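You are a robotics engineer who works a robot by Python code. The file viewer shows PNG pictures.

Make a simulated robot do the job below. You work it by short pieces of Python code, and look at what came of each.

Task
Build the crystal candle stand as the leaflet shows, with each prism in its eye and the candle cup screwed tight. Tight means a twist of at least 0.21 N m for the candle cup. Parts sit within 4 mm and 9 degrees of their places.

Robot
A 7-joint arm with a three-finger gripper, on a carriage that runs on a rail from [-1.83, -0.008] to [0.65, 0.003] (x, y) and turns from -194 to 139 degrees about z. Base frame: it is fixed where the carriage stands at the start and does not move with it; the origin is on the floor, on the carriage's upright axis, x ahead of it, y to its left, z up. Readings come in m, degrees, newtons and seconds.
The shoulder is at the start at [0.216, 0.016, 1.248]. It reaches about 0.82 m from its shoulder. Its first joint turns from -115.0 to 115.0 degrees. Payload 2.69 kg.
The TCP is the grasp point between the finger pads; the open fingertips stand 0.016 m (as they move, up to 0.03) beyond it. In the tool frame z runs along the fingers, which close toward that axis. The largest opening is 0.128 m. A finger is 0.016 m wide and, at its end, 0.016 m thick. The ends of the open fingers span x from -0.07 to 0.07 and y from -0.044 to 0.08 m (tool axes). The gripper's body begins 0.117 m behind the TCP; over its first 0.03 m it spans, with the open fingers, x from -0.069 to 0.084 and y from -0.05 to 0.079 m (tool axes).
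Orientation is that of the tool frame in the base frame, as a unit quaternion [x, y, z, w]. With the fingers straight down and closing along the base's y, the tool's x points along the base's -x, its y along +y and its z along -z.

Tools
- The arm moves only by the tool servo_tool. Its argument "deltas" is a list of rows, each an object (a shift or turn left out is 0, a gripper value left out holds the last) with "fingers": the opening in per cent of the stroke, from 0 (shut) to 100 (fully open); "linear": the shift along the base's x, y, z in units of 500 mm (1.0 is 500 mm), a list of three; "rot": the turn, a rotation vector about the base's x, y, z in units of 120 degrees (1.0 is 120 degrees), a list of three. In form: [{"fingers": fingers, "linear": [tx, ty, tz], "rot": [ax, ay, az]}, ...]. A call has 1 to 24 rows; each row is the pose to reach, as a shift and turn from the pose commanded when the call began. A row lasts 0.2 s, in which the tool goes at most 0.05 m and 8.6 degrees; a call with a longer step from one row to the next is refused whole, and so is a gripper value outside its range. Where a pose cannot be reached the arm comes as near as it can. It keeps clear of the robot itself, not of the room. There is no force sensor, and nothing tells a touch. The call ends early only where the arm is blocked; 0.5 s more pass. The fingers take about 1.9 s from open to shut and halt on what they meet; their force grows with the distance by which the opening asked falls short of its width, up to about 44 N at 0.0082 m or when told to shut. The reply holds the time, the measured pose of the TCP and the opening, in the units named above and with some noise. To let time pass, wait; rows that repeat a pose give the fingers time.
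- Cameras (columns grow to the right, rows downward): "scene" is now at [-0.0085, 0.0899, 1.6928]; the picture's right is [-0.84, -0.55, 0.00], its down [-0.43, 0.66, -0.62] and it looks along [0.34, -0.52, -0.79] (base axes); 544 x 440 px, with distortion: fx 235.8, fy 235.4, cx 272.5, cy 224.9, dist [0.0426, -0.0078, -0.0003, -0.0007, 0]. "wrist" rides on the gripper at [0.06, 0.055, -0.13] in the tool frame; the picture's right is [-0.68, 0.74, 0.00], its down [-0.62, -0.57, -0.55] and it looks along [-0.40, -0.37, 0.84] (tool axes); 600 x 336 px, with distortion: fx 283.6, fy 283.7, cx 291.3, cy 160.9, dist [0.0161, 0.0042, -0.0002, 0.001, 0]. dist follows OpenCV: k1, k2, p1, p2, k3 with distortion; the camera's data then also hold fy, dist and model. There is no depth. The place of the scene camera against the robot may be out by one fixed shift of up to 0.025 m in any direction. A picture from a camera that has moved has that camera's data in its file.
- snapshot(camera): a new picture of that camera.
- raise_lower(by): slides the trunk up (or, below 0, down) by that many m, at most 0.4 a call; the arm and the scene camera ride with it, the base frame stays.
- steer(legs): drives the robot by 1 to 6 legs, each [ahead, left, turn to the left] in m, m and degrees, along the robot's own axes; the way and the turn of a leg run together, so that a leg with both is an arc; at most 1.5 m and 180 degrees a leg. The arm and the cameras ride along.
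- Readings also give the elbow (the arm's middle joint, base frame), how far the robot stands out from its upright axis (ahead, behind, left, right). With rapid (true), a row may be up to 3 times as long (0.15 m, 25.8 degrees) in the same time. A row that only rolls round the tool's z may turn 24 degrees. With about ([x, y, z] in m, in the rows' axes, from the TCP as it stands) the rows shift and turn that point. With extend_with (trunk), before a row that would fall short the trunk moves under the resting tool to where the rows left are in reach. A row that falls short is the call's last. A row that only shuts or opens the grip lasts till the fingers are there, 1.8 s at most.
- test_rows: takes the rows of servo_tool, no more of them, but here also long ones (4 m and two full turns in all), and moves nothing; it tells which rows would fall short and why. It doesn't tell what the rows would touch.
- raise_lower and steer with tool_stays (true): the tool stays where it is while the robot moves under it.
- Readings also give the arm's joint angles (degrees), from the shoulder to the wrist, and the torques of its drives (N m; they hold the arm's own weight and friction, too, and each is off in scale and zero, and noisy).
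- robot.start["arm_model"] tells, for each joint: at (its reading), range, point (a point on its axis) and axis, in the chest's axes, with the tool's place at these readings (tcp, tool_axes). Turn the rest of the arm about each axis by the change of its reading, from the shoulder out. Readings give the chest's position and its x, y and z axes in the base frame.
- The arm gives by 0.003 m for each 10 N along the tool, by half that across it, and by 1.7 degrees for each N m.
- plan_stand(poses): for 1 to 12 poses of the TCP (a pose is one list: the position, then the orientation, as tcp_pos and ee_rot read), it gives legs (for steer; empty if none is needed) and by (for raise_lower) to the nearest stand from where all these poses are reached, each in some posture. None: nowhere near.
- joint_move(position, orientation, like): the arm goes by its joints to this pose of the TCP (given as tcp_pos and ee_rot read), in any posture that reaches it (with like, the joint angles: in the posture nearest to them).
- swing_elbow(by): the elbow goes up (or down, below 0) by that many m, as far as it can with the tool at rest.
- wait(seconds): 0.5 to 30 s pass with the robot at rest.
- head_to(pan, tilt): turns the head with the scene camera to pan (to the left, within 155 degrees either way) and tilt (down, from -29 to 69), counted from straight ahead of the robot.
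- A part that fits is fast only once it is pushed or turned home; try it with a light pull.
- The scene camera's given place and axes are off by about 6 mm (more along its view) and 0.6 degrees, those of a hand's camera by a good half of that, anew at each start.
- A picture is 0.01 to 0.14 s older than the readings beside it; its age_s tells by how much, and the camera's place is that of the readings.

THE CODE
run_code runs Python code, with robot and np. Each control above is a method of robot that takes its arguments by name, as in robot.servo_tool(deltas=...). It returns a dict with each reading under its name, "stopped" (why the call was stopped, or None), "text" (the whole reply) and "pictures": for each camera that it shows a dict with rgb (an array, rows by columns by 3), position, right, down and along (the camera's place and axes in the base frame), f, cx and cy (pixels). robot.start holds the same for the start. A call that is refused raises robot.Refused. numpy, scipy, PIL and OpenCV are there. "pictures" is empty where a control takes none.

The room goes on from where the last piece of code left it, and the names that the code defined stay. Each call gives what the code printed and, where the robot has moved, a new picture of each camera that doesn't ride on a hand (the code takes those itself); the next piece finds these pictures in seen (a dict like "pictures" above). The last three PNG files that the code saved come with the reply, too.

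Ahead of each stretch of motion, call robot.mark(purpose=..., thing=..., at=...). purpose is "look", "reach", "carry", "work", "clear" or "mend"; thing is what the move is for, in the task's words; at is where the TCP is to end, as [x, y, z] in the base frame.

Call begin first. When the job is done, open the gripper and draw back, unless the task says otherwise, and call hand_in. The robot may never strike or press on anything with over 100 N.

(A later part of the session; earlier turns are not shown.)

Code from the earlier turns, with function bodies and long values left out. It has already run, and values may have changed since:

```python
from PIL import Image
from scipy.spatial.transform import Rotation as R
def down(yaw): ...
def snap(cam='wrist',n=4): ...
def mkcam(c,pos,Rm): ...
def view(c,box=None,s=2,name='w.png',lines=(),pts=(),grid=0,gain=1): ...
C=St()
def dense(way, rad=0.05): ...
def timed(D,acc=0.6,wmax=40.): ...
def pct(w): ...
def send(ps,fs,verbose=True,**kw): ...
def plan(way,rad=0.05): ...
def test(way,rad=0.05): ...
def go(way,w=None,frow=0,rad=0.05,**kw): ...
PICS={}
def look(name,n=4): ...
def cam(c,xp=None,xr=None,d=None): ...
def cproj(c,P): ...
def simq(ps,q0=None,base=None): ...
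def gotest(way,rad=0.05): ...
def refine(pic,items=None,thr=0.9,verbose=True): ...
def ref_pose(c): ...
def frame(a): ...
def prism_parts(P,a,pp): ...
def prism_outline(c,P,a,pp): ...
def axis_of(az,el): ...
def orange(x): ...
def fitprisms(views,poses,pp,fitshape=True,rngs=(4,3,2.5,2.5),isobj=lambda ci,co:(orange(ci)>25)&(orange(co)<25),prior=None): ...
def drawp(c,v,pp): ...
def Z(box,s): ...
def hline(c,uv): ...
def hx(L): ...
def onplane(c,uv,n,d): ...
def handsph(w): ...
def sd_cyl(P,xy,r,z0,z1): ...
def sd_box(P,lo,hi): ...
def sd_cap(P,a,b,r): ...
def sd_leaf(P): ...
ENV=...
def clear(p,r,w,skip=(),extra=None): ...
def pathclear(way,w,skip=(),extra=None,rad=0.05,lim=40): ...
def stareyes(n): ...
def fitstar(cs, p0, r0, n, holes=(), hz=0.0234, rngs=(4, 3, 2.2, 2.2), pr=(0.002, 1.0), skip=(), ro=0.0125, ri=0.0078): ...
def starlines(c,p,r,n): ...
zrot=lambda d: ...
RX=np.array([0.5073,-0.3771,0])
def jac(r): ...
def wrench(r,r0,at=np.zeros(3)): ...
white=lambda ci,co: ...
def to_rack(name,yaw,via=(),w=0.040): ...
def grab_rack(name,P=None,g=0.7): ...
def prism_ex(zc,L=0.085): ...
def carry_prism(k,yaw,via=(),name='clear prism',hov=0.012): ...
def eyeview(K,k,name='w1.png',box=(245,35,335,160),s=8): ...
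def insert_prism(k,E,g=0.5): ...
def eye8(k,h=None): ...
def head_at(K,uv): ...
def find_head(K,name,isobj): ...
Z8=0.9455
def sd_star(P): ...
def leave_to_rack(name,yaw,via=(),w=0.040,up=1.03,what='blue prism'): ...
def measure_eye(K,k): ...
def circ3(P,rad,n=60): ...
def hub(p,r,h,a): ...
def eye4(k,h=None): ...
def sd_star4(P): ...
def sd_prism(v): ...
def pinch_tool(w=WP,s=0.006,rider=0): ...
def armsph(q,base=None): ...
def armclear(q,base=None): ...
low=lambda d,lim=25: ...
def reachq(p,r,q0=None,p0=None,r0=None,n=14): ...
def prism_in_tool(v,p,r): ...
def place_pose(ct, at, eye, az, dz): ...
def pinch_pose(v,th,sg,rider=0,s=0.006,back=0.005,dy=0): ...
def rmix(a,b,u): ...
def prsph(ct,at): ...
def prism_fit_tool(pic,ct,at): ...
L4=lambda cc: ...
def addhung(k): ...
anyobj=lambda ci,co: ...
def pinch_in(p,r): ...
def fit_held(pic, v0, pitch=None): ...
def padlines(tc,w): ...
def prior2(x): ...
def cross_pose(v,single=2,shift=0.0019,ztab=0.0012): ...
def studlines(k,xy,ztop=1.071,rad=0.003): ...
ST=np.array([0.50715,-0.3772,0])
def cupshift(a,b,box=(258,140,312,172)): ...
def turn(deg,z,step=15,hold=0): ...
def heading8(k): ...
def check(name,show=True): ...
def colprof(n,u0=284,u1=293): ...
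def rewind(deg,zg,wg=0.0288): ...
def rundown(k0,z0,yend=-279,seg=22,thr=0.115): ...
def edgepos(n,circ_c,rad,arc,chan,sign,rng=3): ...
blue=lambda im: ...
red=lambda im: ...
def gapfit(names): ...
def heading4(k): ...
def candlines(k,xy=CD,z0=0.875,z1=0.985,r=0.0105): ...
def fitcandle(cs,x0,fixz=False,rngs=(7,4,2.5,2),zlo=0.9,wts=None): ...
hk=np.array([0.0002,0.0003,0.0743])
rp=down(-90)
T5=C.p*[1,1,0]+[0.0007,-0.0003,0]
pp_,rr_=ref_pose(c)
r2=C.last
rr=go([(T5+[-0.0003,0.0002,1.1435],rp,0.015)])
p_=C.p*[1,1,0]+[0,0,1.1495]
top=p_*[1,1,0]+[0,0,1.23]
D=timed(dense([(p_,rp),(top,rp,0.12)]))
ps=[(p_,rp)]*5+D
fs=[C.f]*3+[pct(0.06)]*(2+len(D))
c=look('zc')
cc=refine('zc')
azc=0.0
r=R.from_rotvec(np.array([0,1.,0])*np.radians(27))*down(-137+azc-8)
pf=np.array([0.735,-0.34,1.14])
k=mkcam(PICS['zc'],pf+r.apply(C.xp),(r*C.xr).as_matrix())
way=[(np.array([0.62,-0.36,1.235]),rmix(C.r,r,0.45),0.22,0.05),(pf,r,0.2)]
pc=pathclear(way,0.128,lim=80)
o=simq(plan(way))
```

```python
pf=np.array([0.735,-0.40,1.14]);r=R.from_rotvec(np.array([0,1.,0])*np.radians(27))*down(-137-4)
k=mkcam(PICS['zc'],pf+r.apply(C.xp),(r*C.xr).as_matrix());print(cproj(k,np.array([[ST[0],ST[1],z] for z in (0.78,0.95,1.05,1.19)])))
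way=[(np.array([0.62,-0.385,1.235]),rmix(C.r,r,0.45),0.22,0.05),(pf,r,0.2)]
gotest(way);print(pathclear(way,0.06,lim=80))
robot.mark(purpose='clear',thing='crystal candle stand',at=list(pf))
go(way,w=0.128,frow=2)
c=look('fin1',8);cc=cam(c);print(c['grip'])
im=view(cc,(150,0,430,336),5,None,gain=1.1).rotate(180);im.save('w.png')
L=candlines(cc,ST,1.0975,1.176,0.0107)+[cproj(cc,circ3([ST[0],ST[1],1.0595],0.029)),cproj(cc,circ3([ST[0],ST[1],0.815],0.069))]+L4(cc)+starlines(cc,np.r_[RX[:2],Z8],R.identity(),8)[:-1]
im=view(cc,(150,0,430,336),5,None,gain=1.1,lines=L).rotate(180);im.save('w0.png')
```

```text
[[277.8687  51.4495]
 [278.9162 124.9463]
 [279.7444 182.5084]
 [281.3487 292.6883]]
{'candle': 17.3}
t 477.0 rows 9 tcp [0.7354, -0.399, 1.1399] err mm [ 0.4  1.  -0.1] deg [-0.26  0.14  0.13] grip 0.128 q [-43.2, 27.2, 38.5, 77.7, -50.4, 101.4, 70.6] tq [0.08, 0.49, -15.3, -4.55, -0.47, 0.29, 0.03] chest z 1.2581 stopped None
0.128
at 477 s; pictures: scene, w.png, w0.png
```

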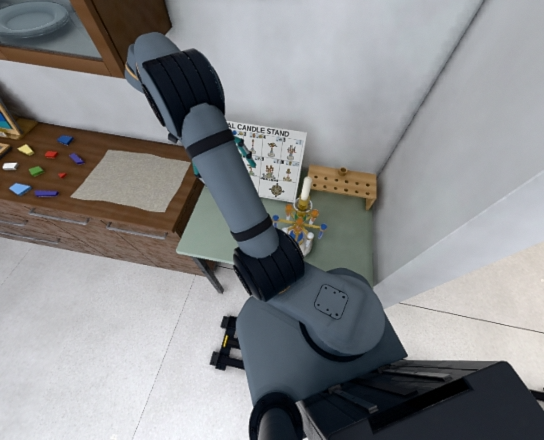

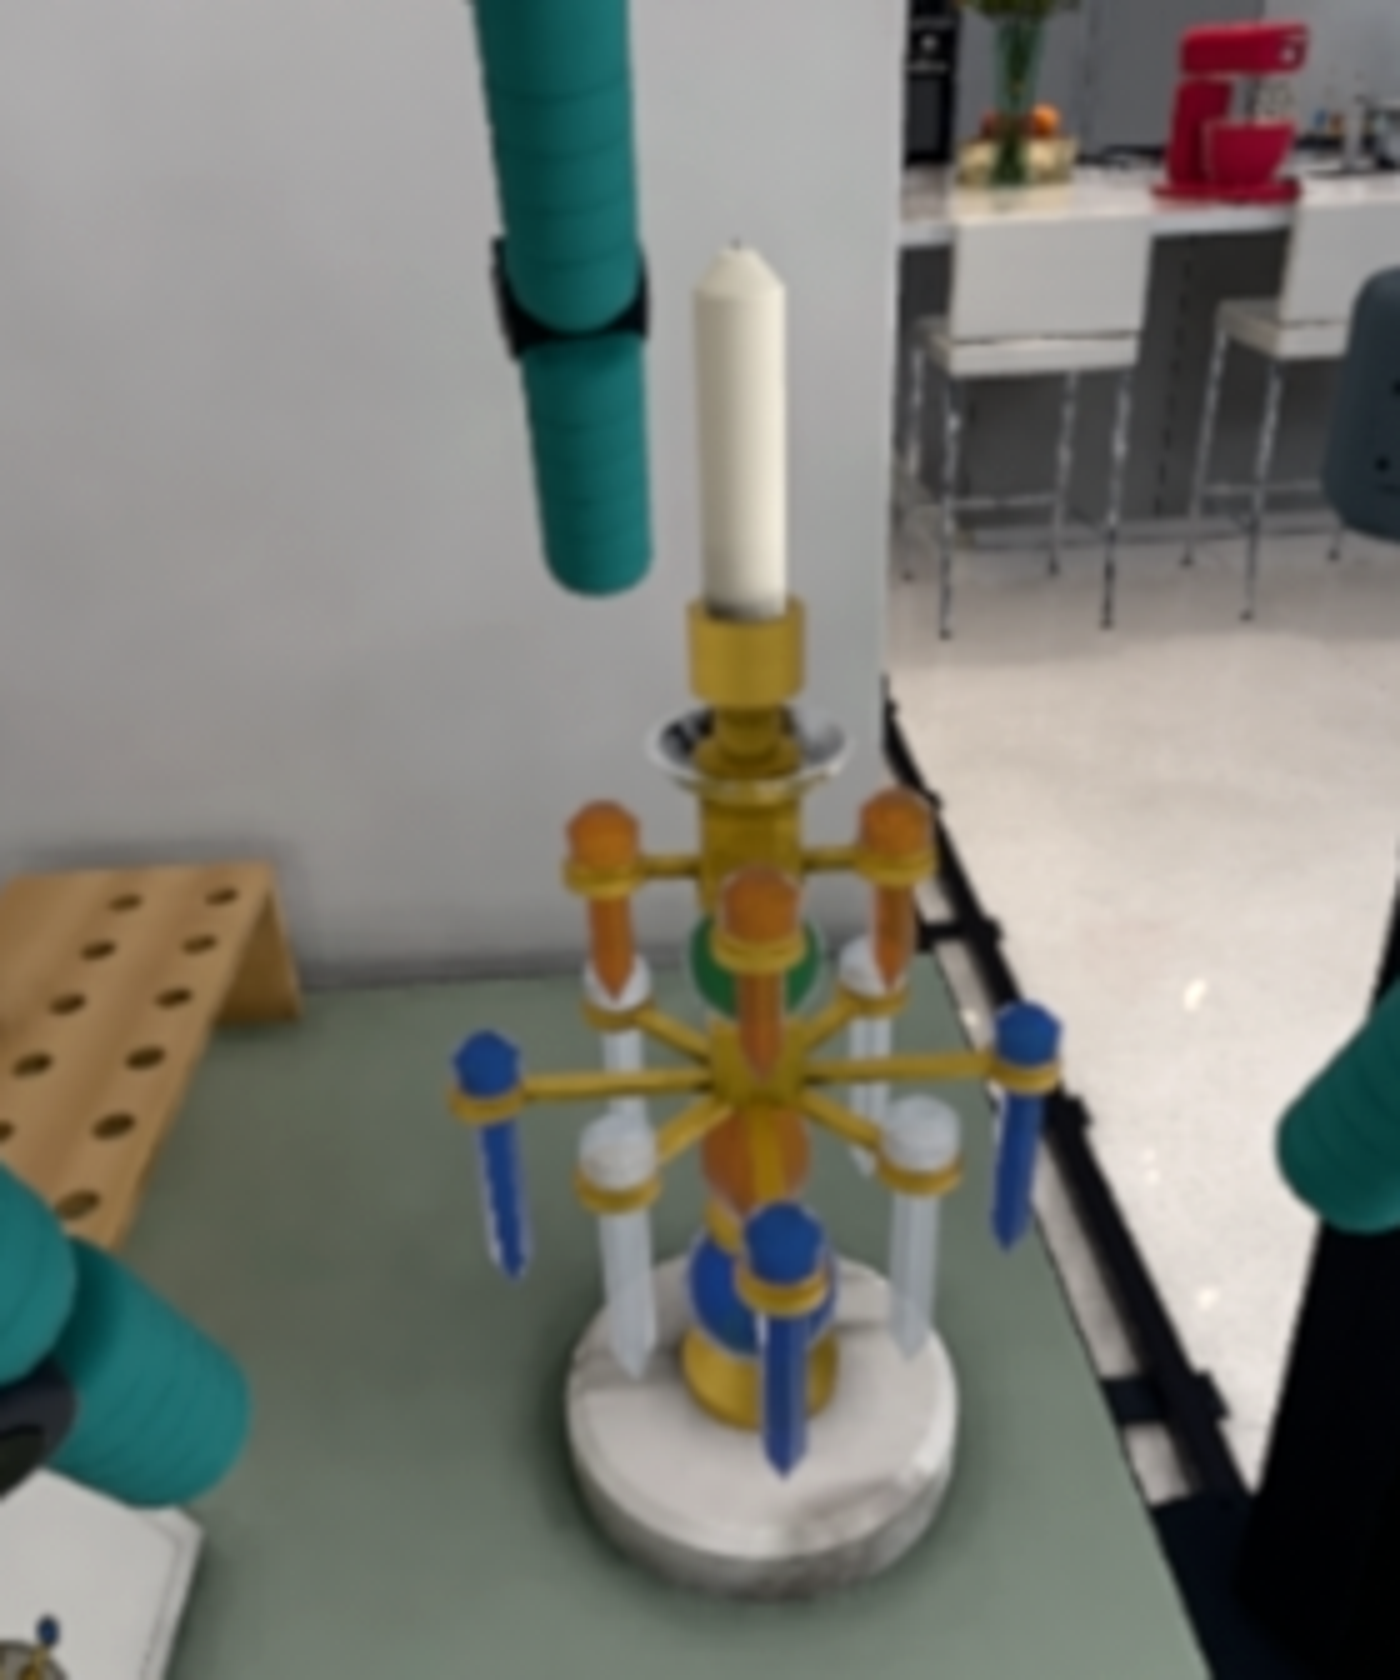

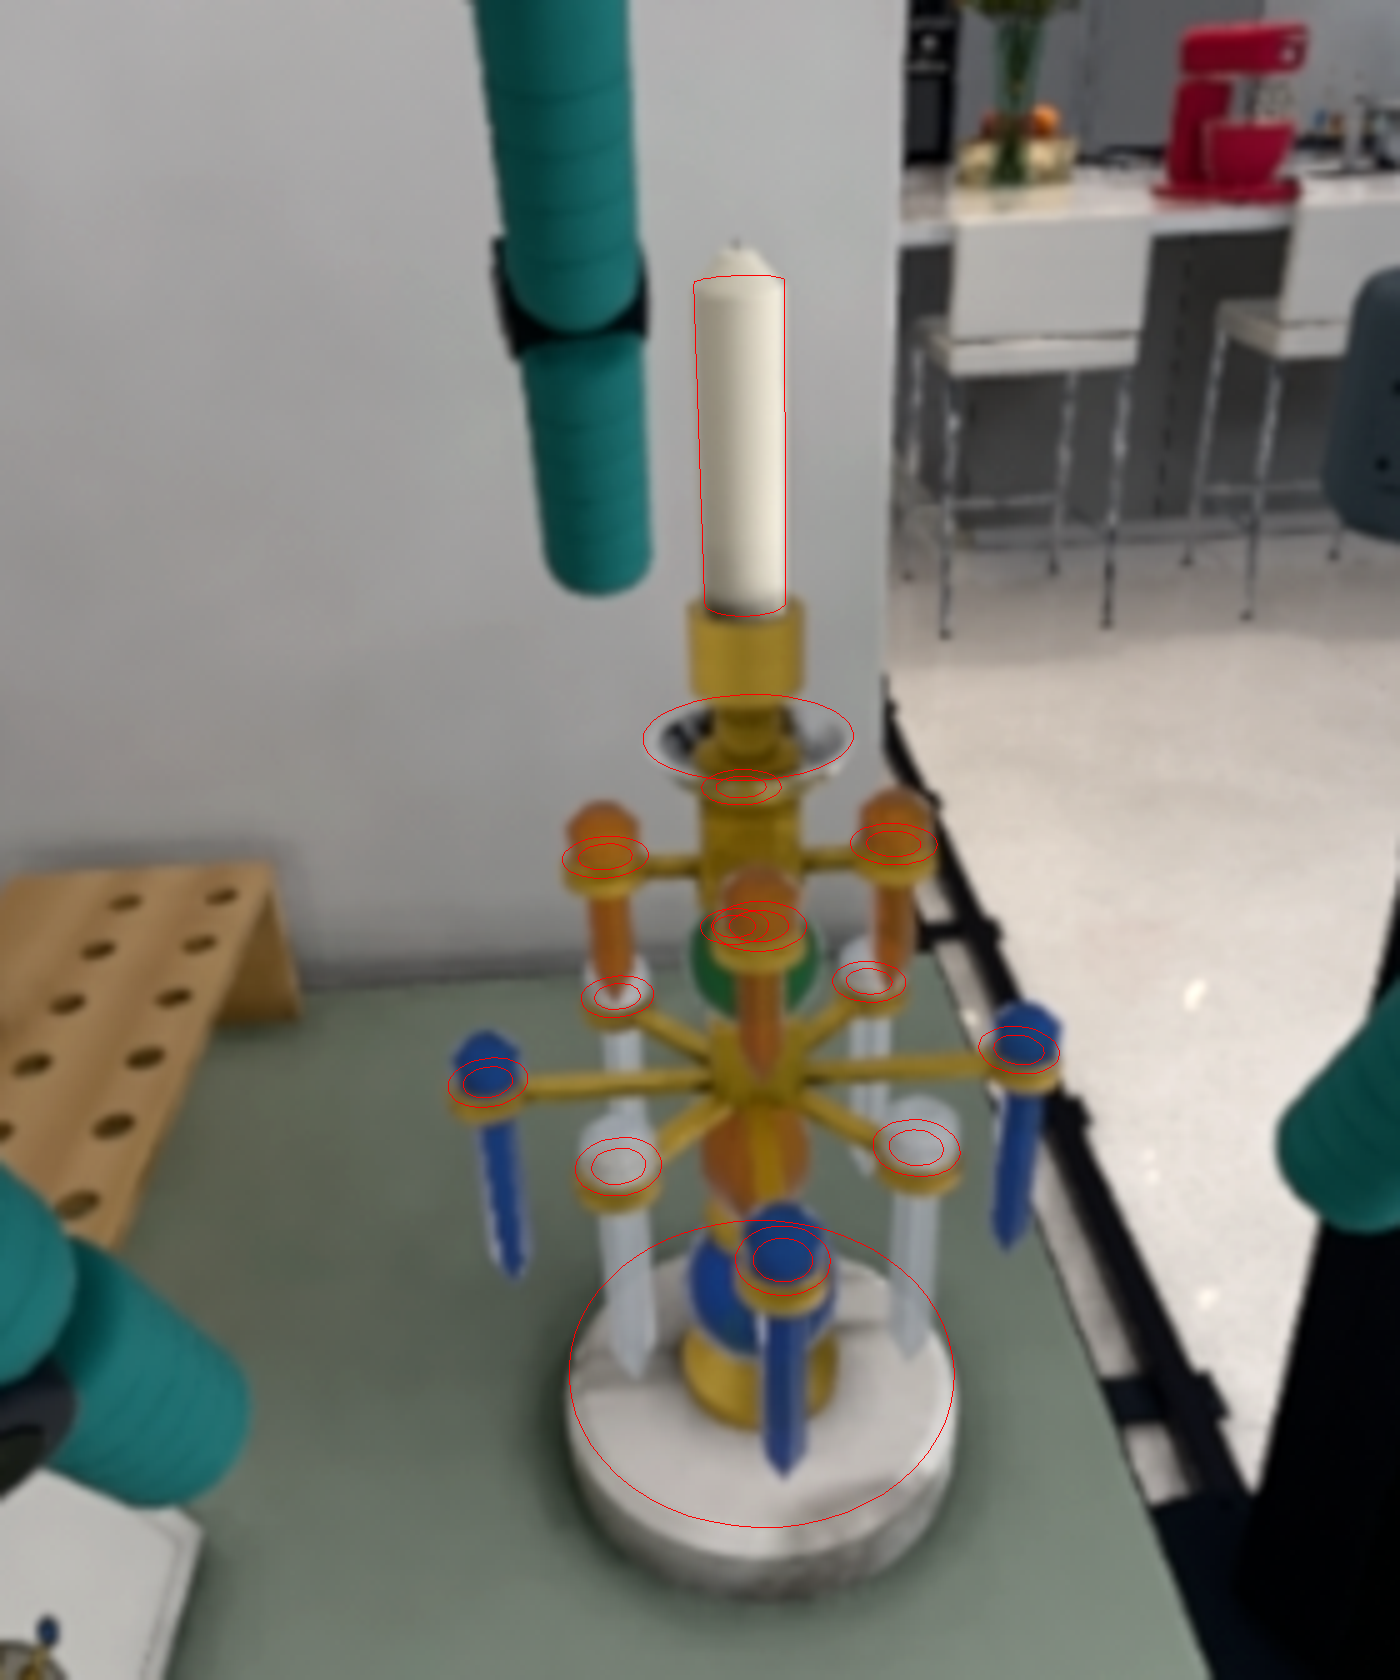

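```python
s=snap('scene',8)
im1=view(s,(265,165,345,270),9,None)
im2=view(cam('zc'),(220,0,360,135),7,None)
im=Image.new('RGB',(720+980,945));im.paste(im1,(0,0));im.paste(im2,(720,0));im.save('w.png')
view(cam('k0'),(290,170,400,300),7,None).rotate(190,Image.BICUBIC).save('w0.png')
```

```text
at 477 s; pictures: w.png, w0.png
```

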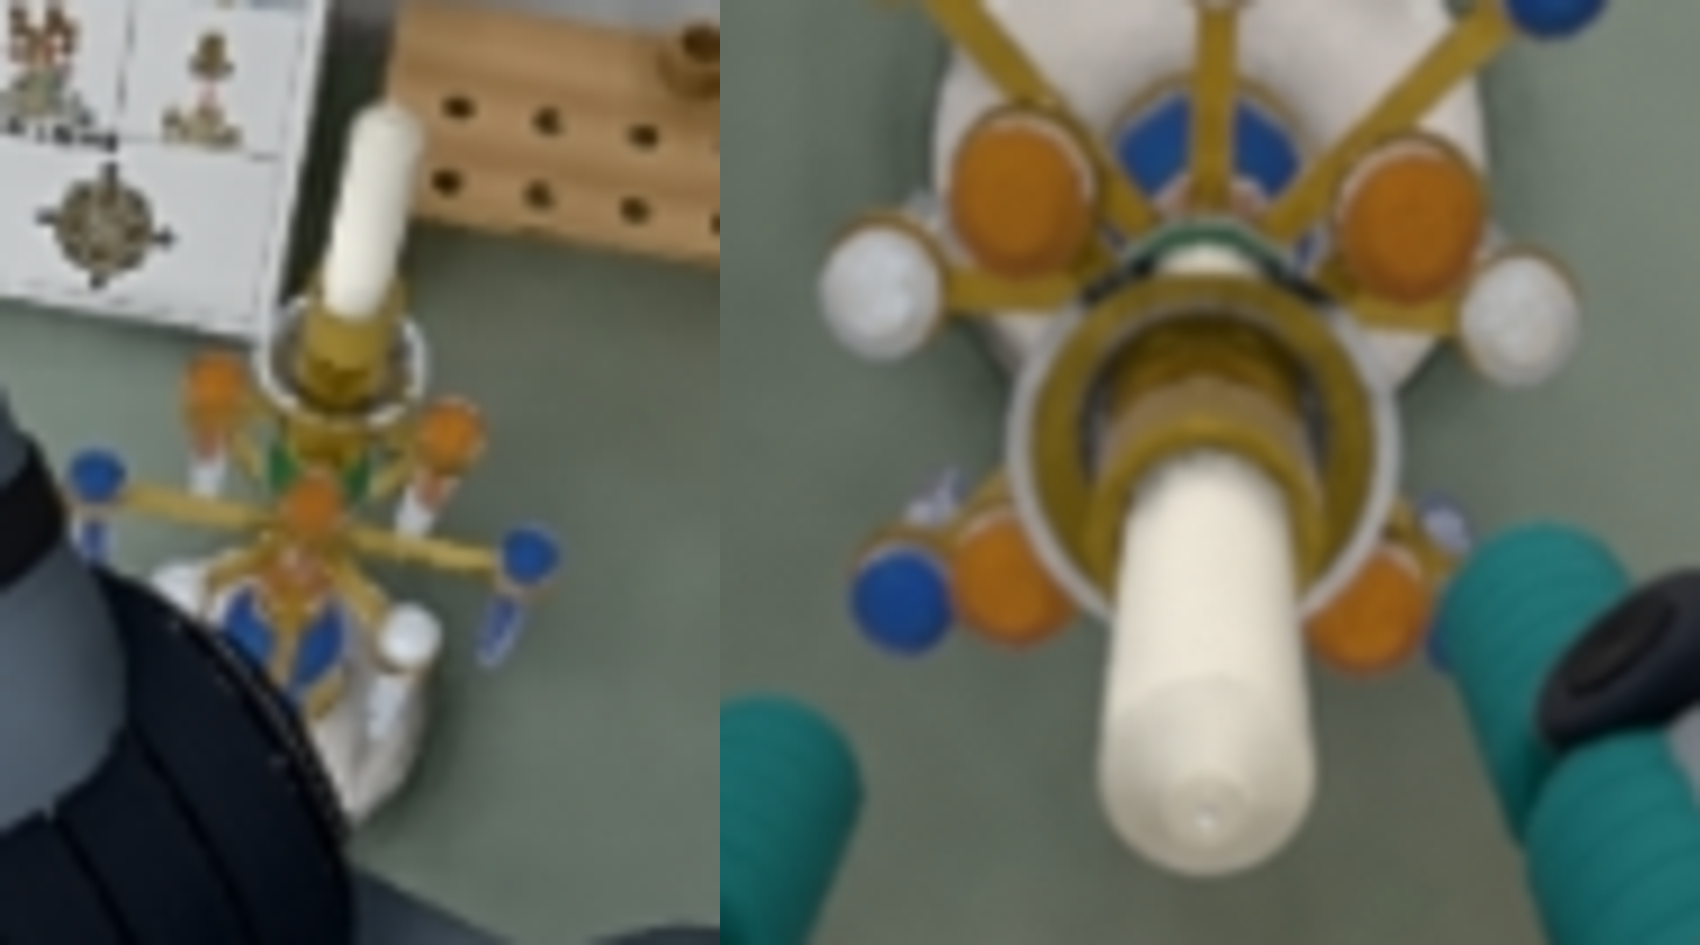

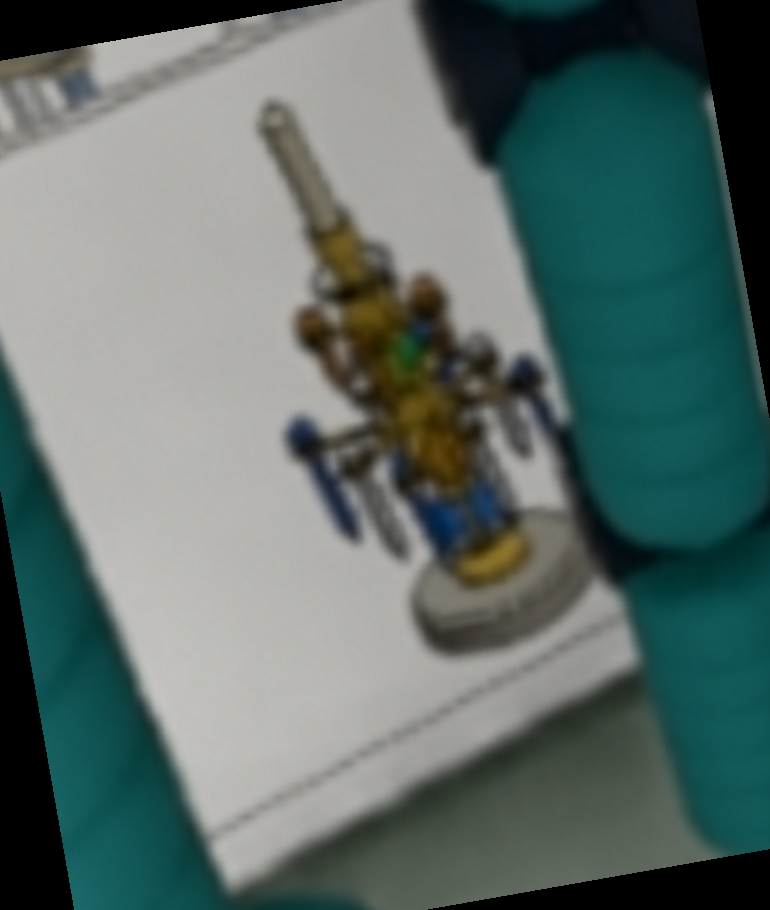

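Request:
hand_in()

```text
Handed in.
```

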